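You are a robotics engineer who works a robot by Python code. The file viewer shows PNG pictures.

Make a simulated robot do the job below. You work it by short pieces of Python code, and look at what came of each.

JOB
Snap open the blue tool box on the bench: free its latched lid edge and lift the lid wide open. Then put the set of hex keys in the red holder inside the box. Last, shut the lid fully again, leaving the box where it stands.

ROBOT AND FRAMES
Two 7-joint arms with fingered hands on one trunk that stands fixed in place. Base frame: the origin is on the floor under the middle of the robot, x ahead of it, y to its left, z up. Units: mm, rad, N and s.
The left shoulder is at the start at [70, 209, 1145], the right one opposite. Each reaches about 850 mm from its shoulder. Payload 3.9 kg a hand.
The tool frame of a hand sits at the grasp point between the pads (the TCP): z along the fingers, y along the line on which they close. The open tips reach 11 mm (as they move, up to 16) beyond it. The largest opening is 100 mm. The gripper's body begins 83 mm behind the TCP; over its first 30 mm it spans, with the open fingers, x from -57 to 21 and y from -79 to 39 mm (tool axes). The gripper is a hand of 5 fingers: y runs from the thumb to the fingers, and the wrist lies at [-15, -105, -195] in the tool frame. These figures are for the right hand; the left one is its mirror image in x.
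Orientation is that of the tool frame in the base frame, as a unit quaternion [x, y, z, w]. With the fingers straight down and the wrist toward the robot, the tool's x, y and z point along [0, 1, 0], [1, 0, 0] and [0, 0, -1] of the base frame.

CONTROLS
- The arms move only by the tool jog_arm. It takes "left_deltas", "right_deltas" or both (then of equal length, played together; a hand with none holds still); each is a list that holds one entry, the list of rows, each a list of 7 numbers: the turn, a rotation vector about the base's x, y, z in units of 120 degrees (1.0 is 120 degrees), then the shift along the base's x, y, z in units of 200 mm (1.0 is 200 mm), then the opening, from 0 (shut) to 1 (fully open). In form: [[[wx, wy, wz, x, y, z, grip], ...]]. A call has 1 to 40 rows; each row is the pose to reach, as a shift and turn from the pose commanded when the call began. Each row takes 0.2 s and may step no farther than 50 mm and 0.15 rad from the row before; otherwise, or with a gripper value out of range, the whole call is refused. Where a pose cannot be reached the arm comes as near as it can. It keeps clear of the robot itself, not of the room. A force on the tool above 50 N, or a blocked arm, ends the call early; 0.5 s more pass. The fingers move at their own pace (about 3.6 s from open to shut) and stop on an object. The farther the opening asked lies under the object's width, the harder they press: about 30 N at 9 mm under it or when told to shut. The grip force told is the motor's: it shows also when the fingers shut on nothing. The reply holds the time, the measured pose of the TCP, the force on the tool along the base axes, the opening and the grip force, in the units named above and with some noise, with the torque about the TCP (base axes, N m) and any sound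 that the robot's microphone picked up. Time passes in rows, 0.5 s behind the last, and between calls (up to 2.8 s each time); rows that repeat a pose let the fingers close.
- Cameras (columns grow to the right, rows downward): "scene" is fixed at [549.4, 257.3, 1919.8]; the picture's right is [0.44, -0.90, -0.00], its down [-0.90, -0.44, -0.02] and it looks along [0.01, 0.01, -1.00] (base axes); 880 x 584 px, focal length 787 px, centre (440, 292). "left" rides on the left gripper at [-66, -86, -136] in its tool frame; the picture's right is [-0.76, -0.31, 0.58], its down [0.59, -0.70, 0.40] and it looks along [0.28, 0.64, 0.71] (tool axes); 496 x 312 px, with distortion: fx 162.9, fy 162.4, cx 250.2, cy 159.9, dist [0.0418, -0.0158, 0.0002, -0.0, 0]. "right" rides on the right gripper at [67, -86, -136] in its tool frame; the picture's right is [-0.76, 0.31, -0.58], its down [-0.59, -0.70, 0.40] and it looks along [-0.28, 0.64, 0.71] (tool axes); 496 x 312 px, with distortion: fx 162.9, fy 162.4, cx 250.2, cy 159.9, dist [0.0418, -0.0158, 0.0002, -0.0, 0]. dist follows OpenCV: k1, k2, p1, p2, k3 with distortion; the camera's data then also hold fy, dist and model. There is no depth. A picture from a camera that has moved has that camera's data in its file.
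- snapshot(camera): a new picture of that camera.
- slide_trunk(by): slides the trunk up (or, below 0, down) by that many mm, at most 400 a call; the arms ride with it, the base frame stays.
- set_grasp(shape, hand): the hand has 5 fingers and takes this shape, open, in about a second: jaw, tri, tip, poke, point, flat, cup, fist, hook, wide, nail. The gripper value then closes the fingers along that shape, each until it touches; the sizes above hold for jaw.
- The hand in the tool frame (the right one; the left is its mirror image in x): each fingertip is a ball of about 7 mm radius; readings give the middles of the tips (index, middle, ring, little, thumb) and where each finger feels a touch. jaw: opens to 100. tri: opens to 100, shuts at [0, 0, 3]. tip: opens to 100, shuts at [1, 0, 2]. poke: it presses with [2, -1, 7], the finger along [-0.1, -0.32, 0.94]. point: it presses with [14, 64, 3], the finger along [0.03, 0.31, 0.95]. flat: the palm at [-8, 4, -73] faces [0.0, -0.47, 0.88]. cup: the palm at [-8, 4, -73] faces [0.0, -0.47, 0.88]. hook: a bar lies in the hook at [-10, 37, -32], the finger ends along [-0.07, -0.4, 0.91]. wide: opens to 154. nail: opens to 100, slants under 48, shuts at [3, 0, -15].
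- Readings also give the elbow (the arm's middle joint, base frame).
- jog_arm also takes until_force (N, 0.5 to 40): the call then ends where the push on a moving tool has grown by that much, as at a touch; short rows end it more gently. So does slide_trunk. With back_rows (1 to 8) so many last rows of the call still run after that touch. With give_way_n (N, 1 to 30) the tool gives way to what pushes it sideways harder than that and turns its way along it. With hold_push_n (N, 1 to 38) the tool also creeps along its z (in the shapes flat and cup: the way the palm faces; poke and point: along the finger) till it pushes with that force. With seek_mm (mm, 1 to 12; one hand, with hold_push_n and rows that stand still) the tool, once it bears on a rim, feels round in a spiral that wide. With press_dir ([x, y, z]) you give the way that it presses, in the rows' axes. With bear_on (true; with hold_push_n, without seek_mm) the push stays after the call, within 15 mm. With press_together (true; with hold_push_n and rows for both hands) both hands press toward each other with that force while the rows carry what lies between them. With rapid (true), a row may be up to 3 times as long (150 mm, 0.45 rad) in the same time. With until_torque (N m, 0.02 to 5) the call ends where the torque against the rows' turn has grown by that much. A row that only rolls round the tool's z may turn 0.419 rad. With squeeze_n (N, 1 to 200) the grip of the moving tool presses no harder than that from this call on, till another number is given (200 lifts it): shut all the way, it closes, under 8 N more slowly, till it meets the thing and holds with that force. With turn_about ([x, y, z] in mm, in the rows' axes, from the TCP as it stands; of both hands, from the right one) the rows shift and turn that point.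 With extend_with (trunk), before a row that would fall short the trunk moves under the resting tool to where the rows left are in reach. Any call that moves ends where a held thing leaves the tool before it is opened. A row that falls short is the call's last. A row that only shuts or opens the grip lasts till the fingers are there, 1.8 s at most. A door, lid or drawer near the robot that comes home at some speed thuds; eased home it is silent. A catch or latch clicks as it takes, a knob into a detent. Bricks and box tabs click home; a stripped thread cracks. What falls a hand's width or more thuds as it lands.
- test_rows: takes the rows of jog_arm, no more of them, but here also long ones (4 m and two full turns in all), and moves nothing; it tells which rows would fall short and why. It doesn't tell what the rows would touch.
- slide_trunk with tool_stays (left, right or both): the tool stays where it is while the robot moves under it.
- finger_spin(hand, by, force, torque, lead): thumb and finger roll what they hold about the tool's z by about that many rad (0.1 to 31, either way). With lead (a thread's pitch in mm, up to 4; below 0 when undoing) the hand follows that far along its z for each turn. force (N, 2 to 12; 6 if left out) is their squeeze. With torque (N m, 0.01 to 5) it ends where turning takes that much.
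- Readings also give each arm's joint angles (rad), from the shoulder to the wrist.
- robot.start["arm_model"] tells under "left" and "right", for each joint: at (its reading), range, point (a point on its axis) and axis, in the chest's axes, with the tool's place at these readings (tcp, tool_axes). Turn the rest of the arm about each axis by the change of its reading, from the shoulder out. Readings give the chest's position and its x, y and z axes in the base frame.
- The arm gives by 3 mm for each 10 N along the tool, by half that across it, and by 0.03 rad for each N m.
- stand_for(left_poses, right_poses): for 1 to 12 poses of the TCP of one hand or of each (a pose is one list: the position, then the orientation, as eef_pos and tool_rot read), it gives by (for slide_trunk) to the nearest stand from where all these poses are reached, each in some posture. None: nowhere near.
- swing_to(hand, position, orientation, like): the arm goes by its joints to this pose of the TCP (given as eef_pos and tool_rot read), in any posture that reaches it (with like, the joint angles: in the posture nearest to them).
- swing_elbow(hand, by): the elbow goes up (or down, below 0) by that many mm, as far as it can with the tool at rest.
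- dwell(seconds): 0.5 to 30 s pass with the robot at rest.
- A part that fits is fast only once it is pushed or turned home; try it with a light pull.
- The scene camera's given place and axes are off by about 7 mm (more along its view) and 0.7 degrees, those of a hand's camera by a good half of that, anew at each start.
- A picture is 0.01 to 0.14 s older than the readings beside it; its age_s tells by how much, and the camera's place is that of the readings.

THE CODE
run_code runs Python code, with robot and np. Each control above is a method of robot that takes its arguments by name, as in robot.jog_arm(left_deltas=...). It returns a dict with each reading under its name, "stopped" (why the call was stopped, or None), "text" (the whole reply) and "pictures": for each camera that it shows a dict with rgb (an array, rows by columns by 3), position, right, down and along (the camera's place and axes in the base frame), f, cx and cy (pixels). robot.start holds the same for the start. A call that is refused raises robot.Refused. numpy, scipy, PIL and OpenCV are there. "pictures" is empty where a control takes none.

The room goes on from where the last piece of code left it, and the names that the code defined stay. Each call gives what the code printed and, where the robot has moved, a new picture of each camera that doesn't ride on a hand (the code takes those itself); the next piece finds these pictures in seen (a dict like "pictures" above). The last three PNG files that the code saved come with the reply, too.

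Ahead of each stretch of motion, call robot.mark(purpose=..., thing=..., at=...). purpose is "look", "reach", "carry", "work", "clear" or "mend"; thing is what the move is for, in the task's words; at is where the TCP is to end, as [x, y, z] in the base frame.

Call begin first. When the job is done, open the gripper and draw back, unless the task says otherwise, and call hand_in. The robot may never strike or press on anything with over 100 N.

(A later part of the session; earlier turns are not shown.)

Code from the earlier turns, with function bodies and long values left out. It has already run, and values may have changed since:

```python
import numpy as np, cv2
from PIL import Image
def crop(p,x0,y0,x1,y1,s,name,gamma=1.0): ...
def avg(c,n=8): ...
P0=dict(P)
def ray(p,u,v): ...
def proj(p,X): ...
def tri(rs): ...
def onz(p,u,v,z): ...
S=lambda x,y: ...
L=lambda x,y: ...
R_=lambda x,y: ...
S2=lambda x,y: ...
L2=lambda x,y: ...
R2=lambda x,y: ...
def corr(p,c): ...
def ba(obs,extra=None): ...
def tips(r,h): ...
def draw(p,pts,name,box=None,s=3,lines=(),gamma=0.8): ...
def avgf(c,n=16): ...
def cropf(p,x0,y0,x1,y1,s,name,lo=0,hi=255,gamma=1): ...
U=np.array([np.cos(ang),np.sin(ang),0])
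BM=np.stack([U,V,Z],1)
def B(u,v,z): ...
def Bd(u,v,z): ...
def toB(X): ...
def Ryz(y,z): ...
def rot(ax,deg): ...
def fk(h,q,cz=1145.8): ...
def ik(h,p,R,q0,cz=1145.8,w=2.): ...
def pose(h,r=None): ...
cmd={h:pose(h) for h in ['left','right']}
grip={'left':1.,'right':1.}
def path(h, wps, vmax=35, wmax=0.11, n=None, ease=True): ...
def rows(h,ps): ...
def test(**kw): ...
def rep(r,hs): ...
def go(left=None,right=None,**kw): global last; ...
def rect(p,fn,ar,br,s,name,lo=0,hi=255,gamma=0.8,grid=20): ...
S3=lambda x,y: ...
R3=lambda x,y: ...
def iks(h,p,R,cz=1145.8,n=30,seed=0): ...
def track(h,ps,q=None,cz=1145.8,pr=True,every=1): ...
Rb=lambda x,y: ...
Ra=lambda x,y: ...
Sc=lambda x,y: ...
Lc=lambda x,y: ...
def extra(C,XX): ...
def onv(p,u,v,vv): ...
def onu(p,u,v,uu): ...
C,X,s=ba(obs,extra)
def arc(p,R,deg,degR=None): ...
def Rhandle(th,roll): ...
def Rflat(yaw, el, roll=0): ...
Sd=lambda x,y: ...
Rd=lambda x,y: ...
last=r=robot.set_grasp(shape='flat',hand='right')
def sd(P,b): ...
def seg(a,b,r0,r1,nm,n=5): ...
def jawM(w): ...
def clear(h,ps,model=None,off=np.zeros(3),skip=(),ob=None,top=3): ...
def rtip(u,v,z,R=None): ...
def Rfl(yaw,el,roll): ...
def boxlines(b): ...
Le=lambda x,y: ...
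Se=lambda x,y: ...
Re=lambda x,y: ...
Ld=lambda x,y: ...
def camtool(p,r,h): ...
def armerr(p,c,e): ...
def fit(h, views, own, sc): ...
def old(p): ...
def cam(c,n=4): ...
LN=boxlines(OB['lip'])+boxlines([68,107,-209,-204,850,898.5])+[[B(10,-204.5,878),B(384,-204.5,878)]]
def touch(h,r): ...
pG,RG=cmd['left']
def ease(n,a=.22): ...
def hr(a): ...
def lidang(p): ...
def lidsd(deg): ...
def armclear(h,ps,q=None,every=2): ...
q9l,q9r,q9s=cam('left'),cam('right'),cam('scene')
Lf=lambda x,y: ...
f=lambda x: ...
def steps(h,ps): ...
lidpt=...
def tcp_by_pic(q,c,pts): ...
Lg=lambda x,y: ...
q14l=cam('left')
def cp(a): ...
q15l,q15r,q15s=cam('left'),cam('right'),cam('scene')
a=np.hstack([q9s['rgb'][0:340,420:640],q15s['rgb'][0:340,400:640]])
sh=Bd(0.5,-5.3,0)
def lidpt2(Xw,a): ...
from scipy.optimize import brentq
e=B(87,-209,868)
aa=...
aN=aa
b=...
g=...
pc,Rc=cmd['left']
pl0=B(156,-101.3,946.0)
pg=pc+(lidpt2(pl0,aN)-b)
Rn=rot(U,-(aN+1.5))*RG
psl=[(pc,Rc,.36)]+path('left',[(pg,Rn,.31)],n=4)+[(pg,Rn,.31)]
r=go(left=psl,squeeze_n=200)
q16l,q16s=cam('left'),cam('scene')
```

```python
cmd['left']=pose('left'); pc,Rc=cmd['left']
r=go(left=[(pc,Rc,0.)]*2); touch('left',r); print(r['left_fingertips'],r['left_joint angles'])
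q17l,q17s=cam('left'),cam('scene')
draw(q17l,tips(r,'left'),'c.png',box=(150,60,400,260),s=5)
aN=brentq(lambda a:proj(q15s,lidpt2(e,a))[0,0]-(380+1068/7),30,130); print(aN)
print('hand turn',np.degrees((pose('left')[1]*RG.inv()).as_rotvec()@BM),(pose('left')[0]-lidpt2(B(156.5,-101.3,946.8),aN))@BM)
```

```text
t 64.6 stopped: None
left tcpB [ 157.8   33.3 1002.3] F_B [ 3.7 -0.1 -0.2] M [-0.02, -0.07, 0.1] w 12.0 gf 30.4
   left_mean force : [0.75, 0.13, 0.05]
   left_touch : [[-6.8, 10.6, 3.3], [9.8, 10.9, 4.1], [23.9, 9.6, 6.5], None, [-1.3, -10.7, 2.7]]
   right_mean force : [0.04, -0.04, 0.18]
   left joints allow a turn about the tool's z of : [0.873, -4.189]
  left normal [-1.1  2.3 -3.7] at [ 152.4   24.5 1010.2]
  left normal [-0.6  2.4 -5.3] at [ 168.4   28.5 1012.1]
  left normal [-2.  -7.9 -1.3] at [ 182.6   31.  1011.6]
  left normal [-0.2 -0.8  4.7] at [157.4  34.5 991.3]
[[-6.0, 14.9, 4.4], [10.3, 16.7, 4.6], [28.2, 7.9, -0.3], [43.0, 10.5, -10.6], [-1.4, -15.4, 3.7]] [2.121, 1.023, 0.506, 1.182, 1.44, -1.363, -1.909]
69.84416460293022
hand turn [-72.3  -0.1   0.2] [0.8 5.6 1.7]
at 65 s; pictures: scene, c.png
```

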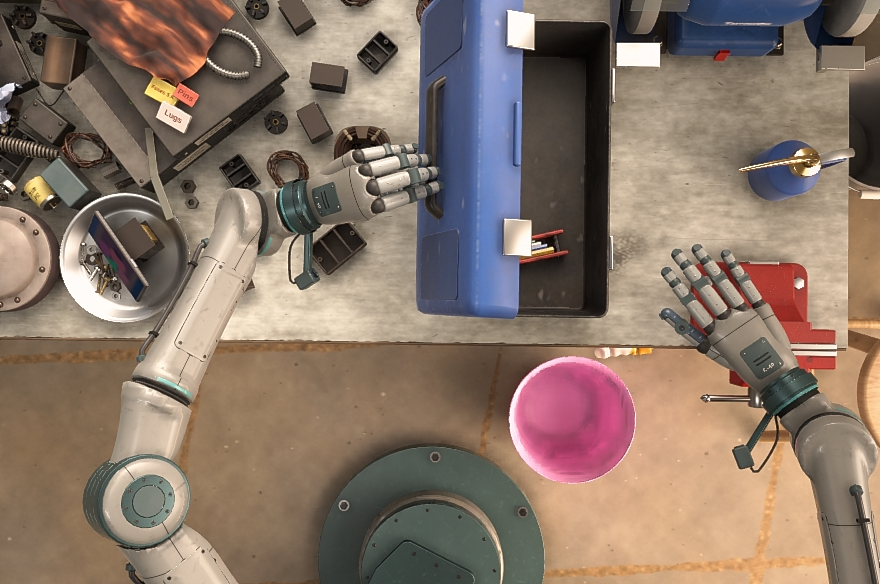

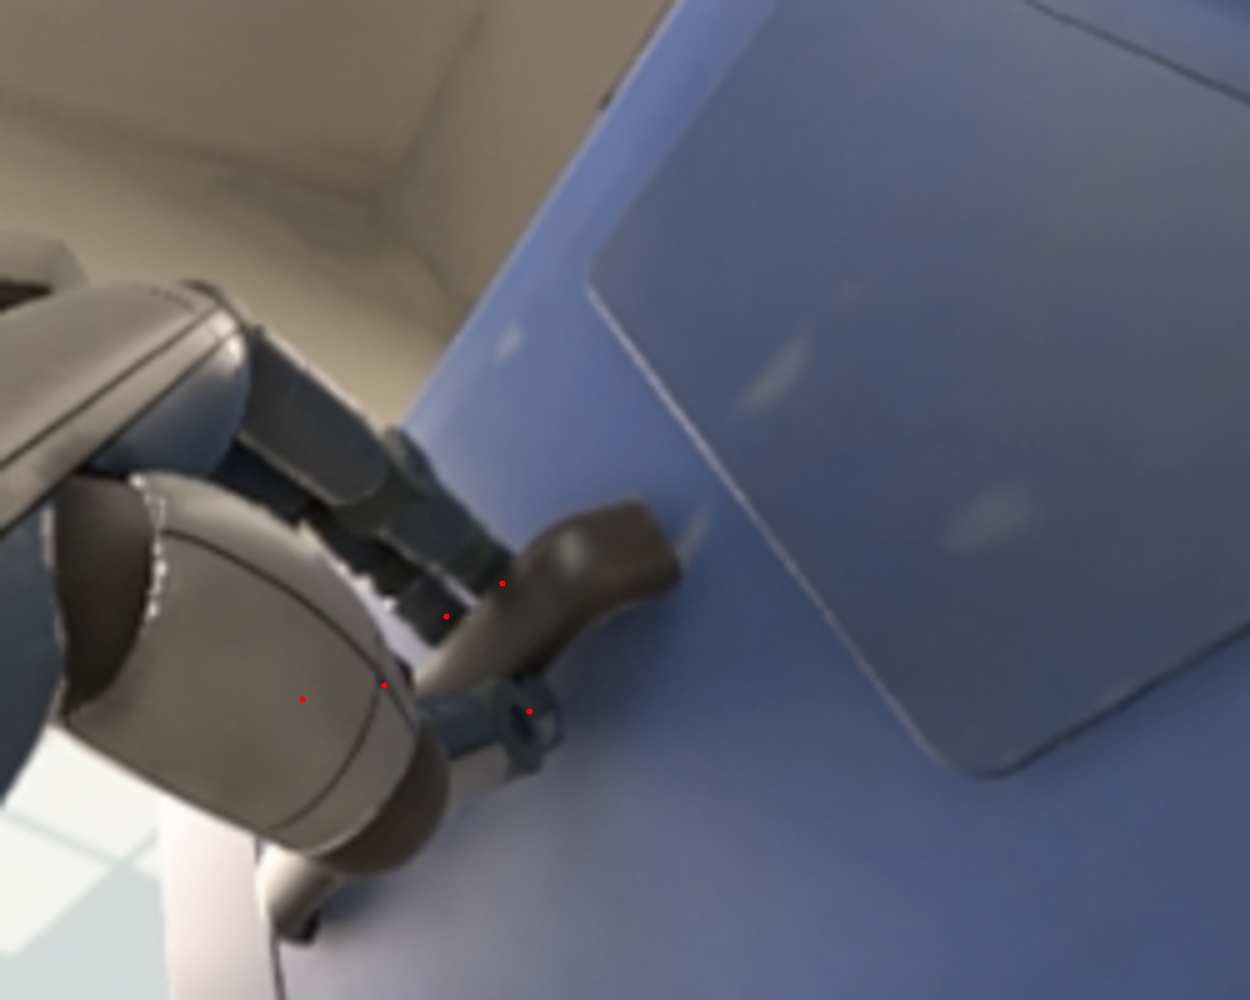

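```python
cmd['left']=pose('left'); pc,Rc=cmd['left']; aN=70.3
pl0=B(156.5,-101.3,946.8); oN=(pc-lidpt2(pl0,aN))@BM
def cp(a):
    off=np.array([np.interp(a,[0,aN],[x0,x1]) for x0,x1 in zip([0,3.2,1.3],oN)])
    return lidpt2(pl0,a)+BM@off, rot(U,aN-a)*Rc, 0.
ps2=[cp(a) for a in aN-(aN-5.5)*ease(19)]
t=robot.test_rows(left_deltas=rows('left',ps2+[cp(-3)])); print(t['text'][:60])
if 'every row' in t['text']:
    robot.mark(purpose='work',thing='lid of the blue tool box',at=cp(0)[0].tolist())
    r=go(left=ps2); touch('left',r); print(toB(ps2[-1][0]),r['left_joint angles'])
    q18l,q18r=cam('left'),cam('right')
    draw(q18l,tips(r,'left'),'c.png',box=(150,60,400,260),s=4); draw(q18r,[],'b.png',s=3,lines=[np.array(l)+sh for l in LN])
```

```text
every row is in reach
left fingertips at the last pose, as n
t 68.9 stopped: None
left tcpB [155.5 -97.9 957. ] F_B [-1.9 -2.  -4.7] M [0.05, -0.07, -0.1] w 11.1 gf 30.3
   left_touch : [[-4.0, 11.8, 3.8], [11.2, 11.9, 4.8], [22.2, 9.8, 7.6], None, [-0.8, -9.6, 3.4]]
   left joints allow a turn about the tool's z of : [0.349, -1.047]
  left normal [ 1.1  2.6 -0. ] at [ 152.9 -110.   952.9]
  left normal [ 0.   3.5 -1.3] at [ 167.6 -109.8  956.7]
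  left normal [-2.7 -2.6 -9.5] at [ 179.  -107.6  957.4]
  left normal [-0.8 -5.6  0.4] at [155.8 -88.5 952.9]
[157.1 -96.2 958. ] [2.295, 0.19, 0.023, 0.972, 0.86, -1.04, -1.375]
at 69 s; pictures: scene, c.png, b.png
```

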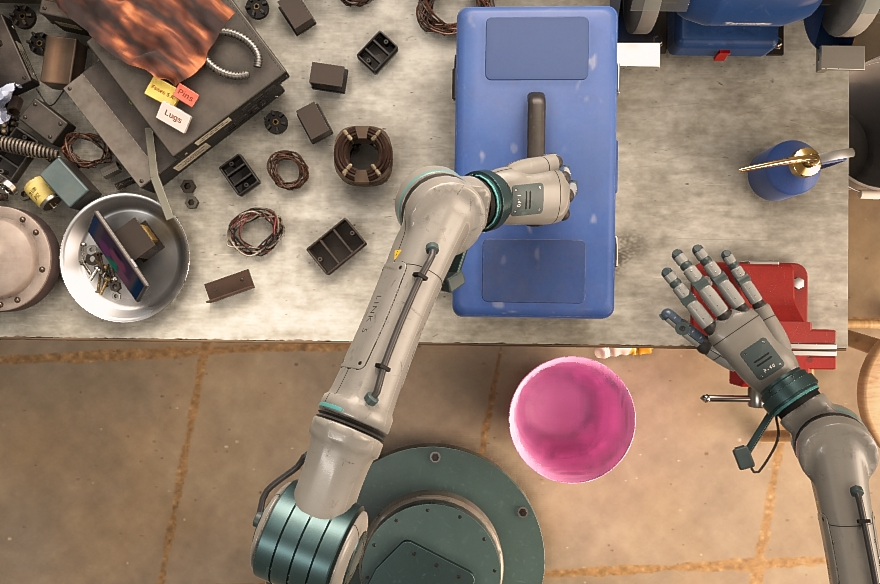

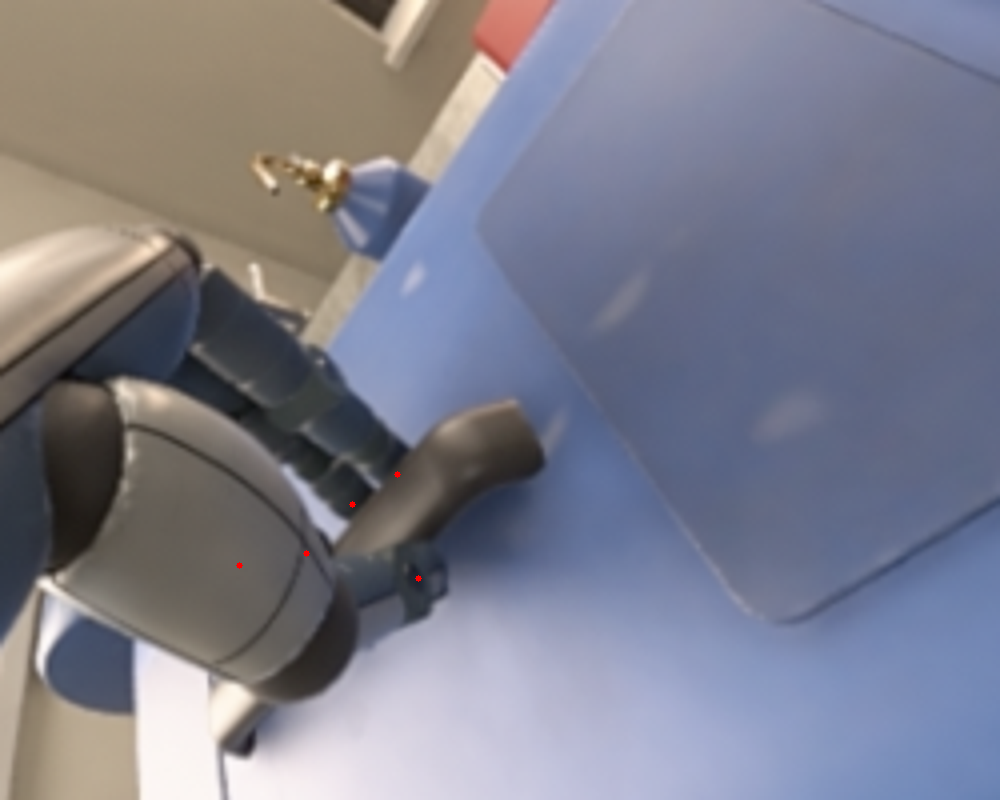

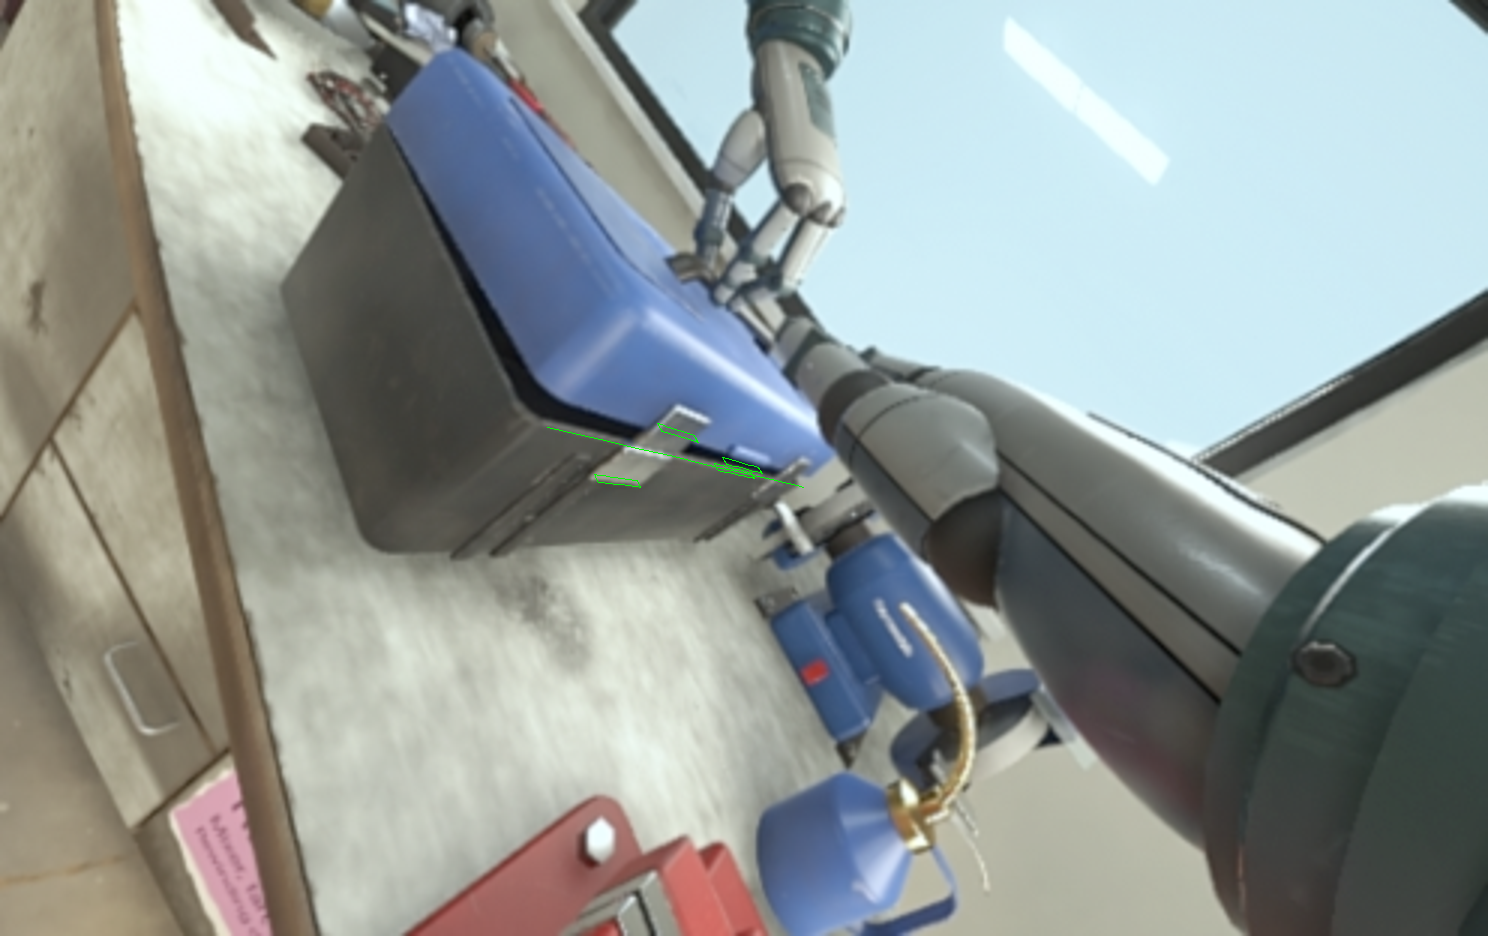

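```python
p0_,R0_,_=cp(0)
ps3=[cp(a) for a in (4.2,2.8,1.4,0)]+[(p0_+Bd(0,0,-d),R0_,0.) for d in (2,4,6,8,10)]
r=go(left=ps3,until_force=24); touch('left',r); print(r['text'][-400:])
q19r=cam('right'); draw(q19r,[],'b.png',box=(80,0,300,200),s=6,lines=[np.array(l)+sh*.8 for l in LN])
```

```text
t 71.2 stopped: None
left tcpB [ 157.  -102.8  950. ] F_B [ 0.8  1.  12.3] M [0.06, -0.27, 0.09] w 11.1 gf 29.6
   left_touch : [[-9.1, 10.5, 2.0], [10.0, 9.8, 4.7], [22.9, 8.8, 6.0], None, [-1.4, -11.2, 3.2]]
   left joints allow a turn about the tool's z of : [0.349, -1.047]
   heard : click
  left normal [0.5 3.5 2. ] at [ 149.  -113.2  944.9]
  left normal [ 0.2  5.4 -1.5] at [ 168.  -112.6  948.6]
  left normal [-1.8 -0.9 -7.9] at [ 180.6 -111.6  951.6]
  left normal [-0.5 -4.9  0. ] at [156.6 -91.5 946.8]
94.1, -25.8], [-55.5, 73.2, -39.4], [40.2, 56.6, -45.3]]
right_joint angles: [2.028, 0.562, 0.89, 1.278, 0.232, -0.59, -1.37]
right_elbow: [307.3, -341.7, 1123.6]
left joints allow a turn about the tool's z of: [0.349, -1.047]
trunk travel left (down, up): [-667.0, 173.0]
chest position: [-2.3, -1.3, 1024.8]
chest axes: [[1.0, 0.0, 0.0019], [0.0, 1.0, 0.0004], [-0.0019, -0.0004, 1.0]]
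heard: click
at 71 s; pictures: scene, b.png
```

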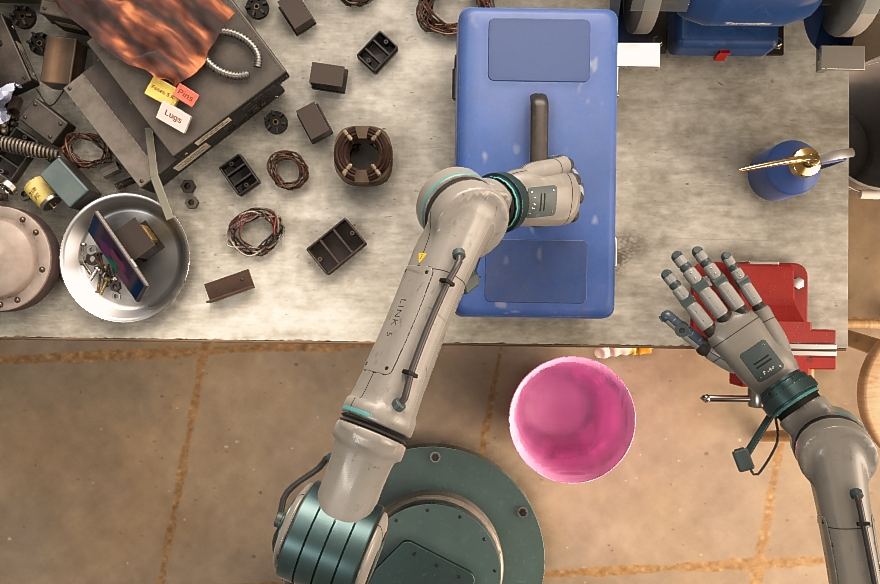

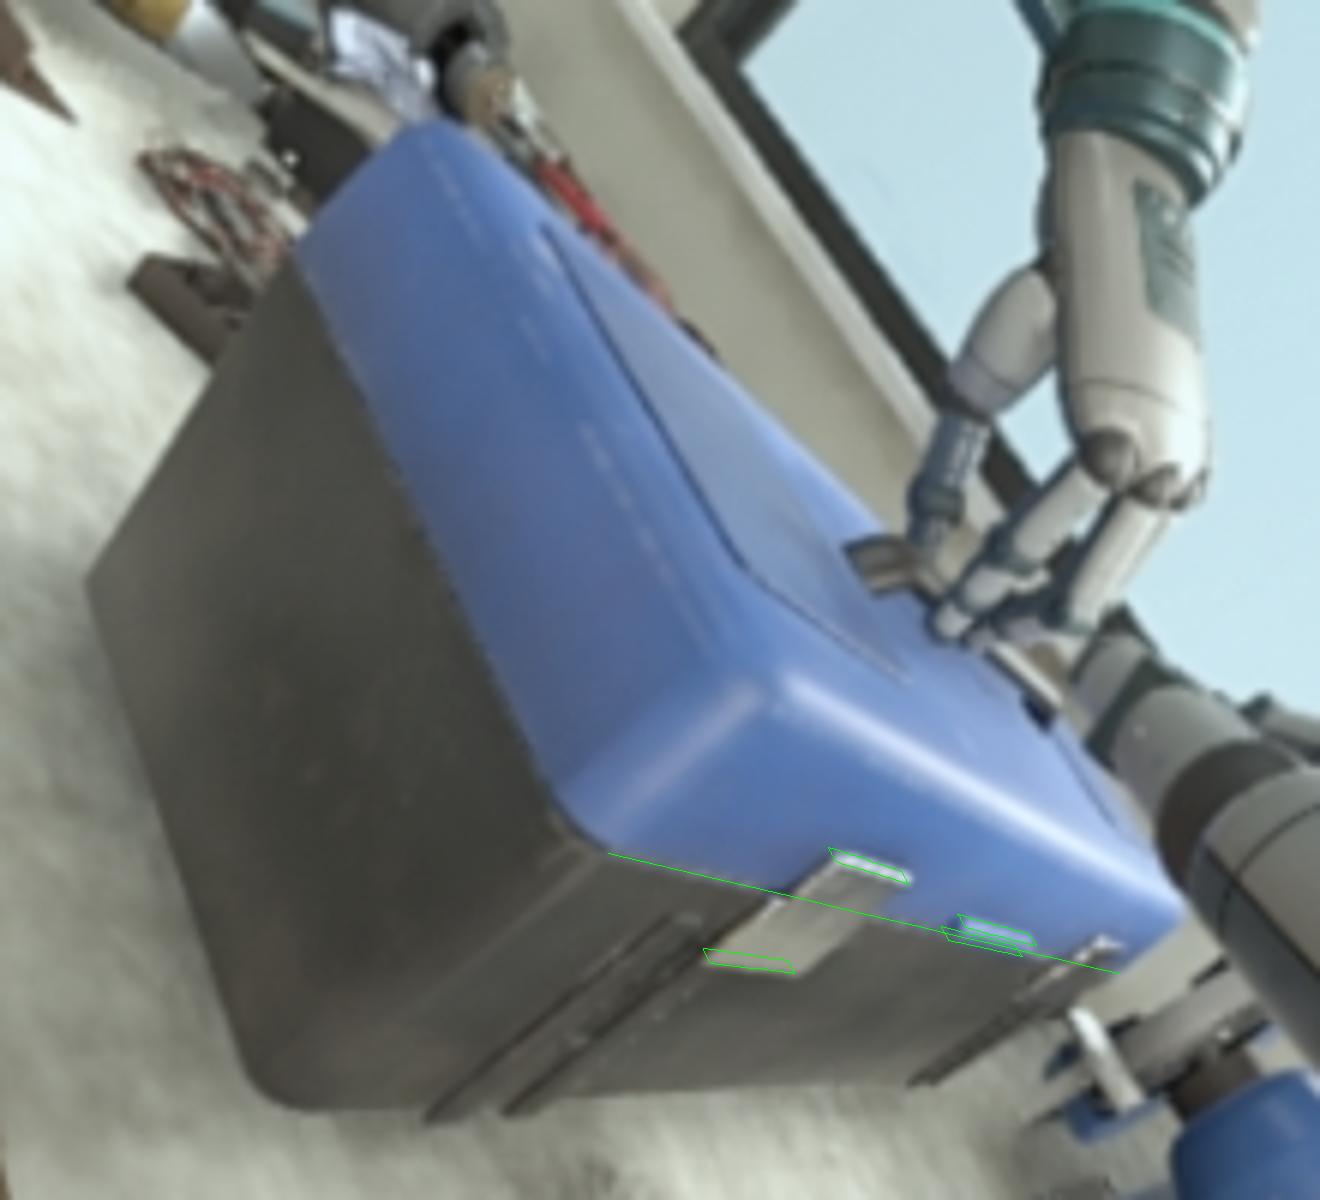

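```python
cmd['left']=(p0_+Bd(0,0,-10),R0_); pu=p0_+Bd(0,0,-1)
sv=cmd['left']; cmd['left']=(pu,R0_); grip['left']=.4
away=path('left',[(pu+Bd(-5,0,35),R0_,.6),(B(50,-30,1070),R0_,1.)]); cmd['left']=sv
psl=[(pu,R0_,0.),(pu,R0_,.4)]+away
t=robot.test_rows(left_deltas=rows('left',psl)); print(t['text'][:60])
if 'every row' in t['text']:
    robot.mark(purpose='clear',thing='lid of the blue tool box',at=psl[-1][0].tolist())
    r=go(left=psl)
    q20r,q20s,q20l=cam('right'),cam('scene',6),cam('left')
    draw(q20r,[],'b.png',box=(80,0,300,200),s=6)
    d=np.abs(q20s['rgb'].astype(float)-P0['scene']['rgb']).max(2)
    Image.fromarray((d*3).clip(0,255).astype(np.uint8)).resize((1320,876)).save('a.png')
    g0=cv2.cvtColor(P0['scene']['rgb'],cv2.COLOR_RGB2GRAY).astype(np.float32); g1=cv2.cvtColor(q20s['rgb'],cv2.COLOR_RGB2GRAY).astype(np.float32)
    for (x0,y0,x1,y1) in [(475,14,600,125),(560,205,602,308)]:
        m=cv2.matchTemplate(g1[y0-8:y1+8,x0-8:x1+8],g0[y0:y1,x0:x1],cv2.TM_CCOEFF_NORMED); print('lid shift px',np.array(np.unravel_index(m.argmax(),m.shape))[::-1]-8,m.max())
```

```text
every row is in reach
left fingertips at the last pose, as n
t 75.6 stopped: None
left tcpB [  51.   -28.1 1070.1] F_B [-0.1 -0.2  0.4] M [0.0, -0.03, 0.0] w 99.9 gf 0.1
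   left joints allow a turn about the tool's z of : [1.222, -0.698]
lid shift px [4 0] 0.9896027
lid shift px [3 0] 0.9274928
at 76 s; pictures: scene, b.png, a.png
```

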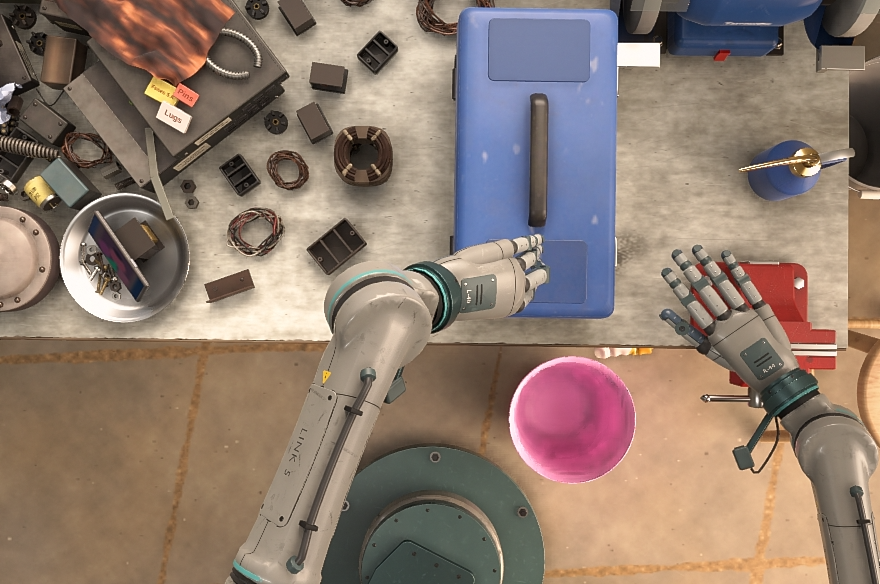

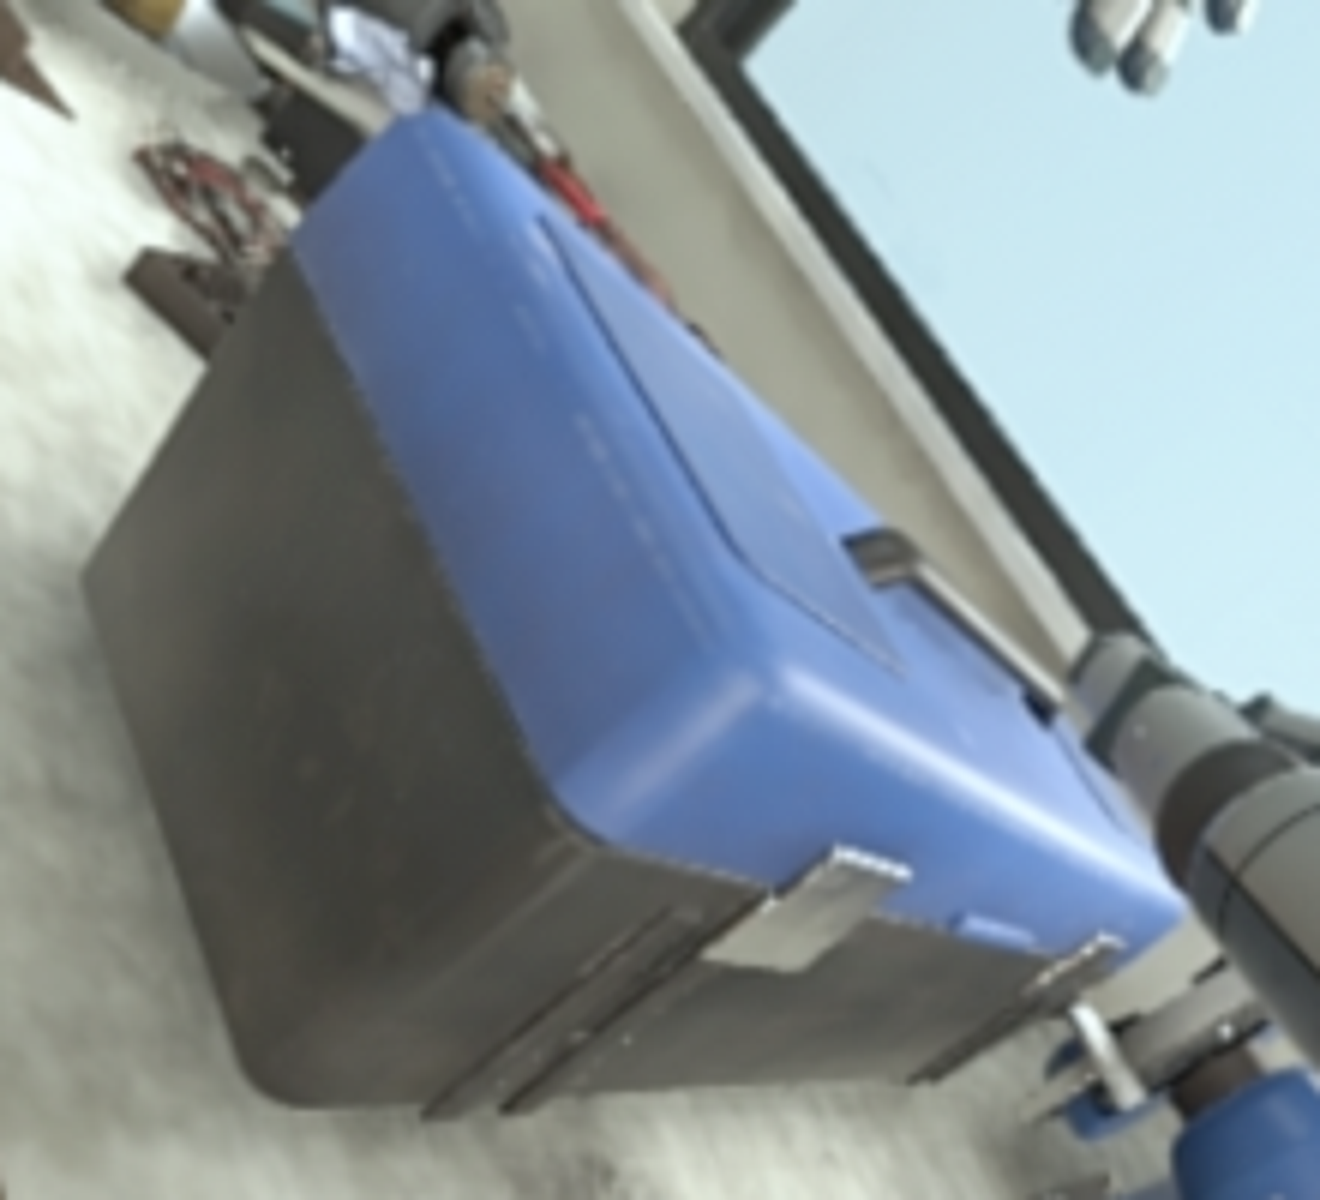

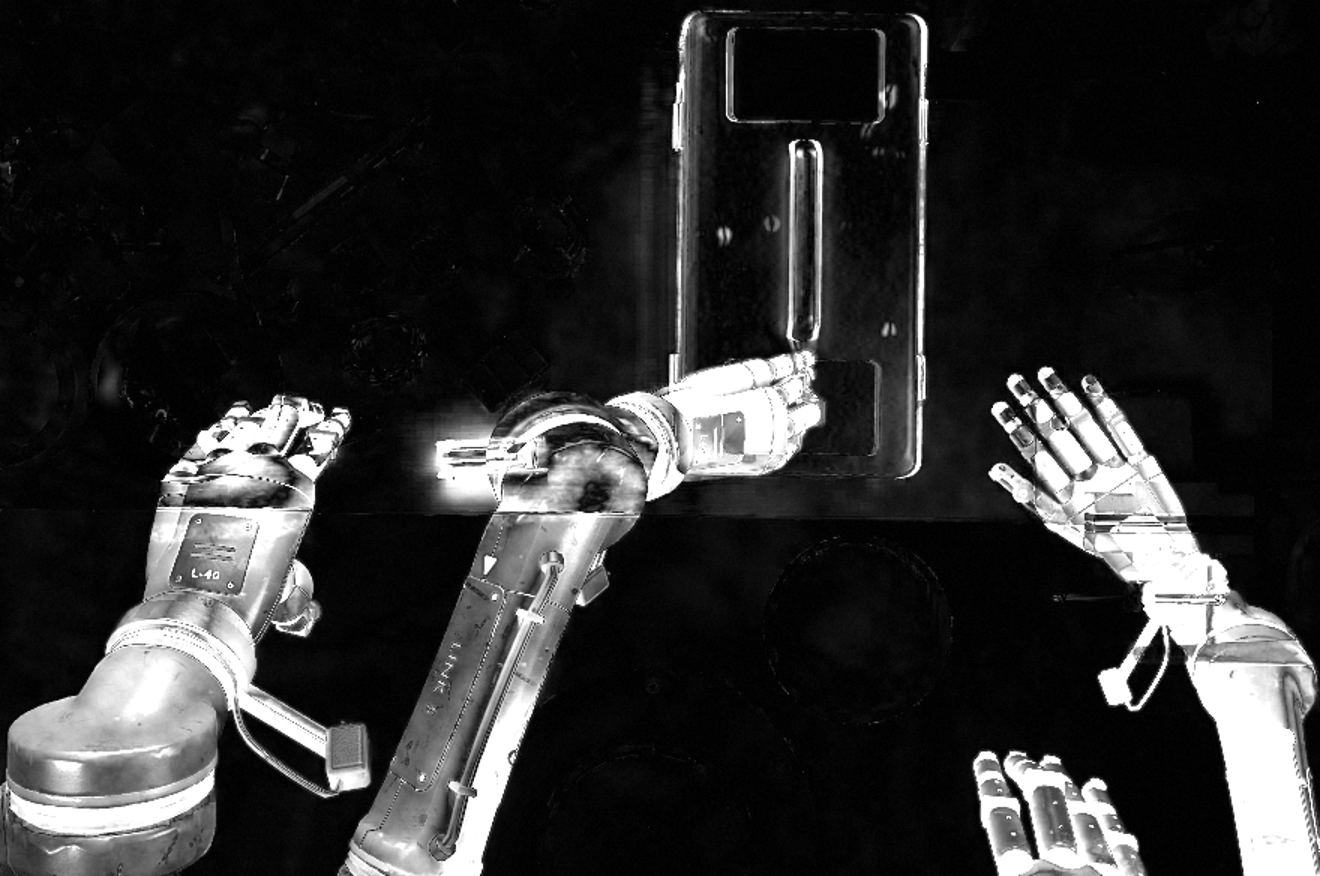

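Request:
hand_in()

```text
Handed in.
```

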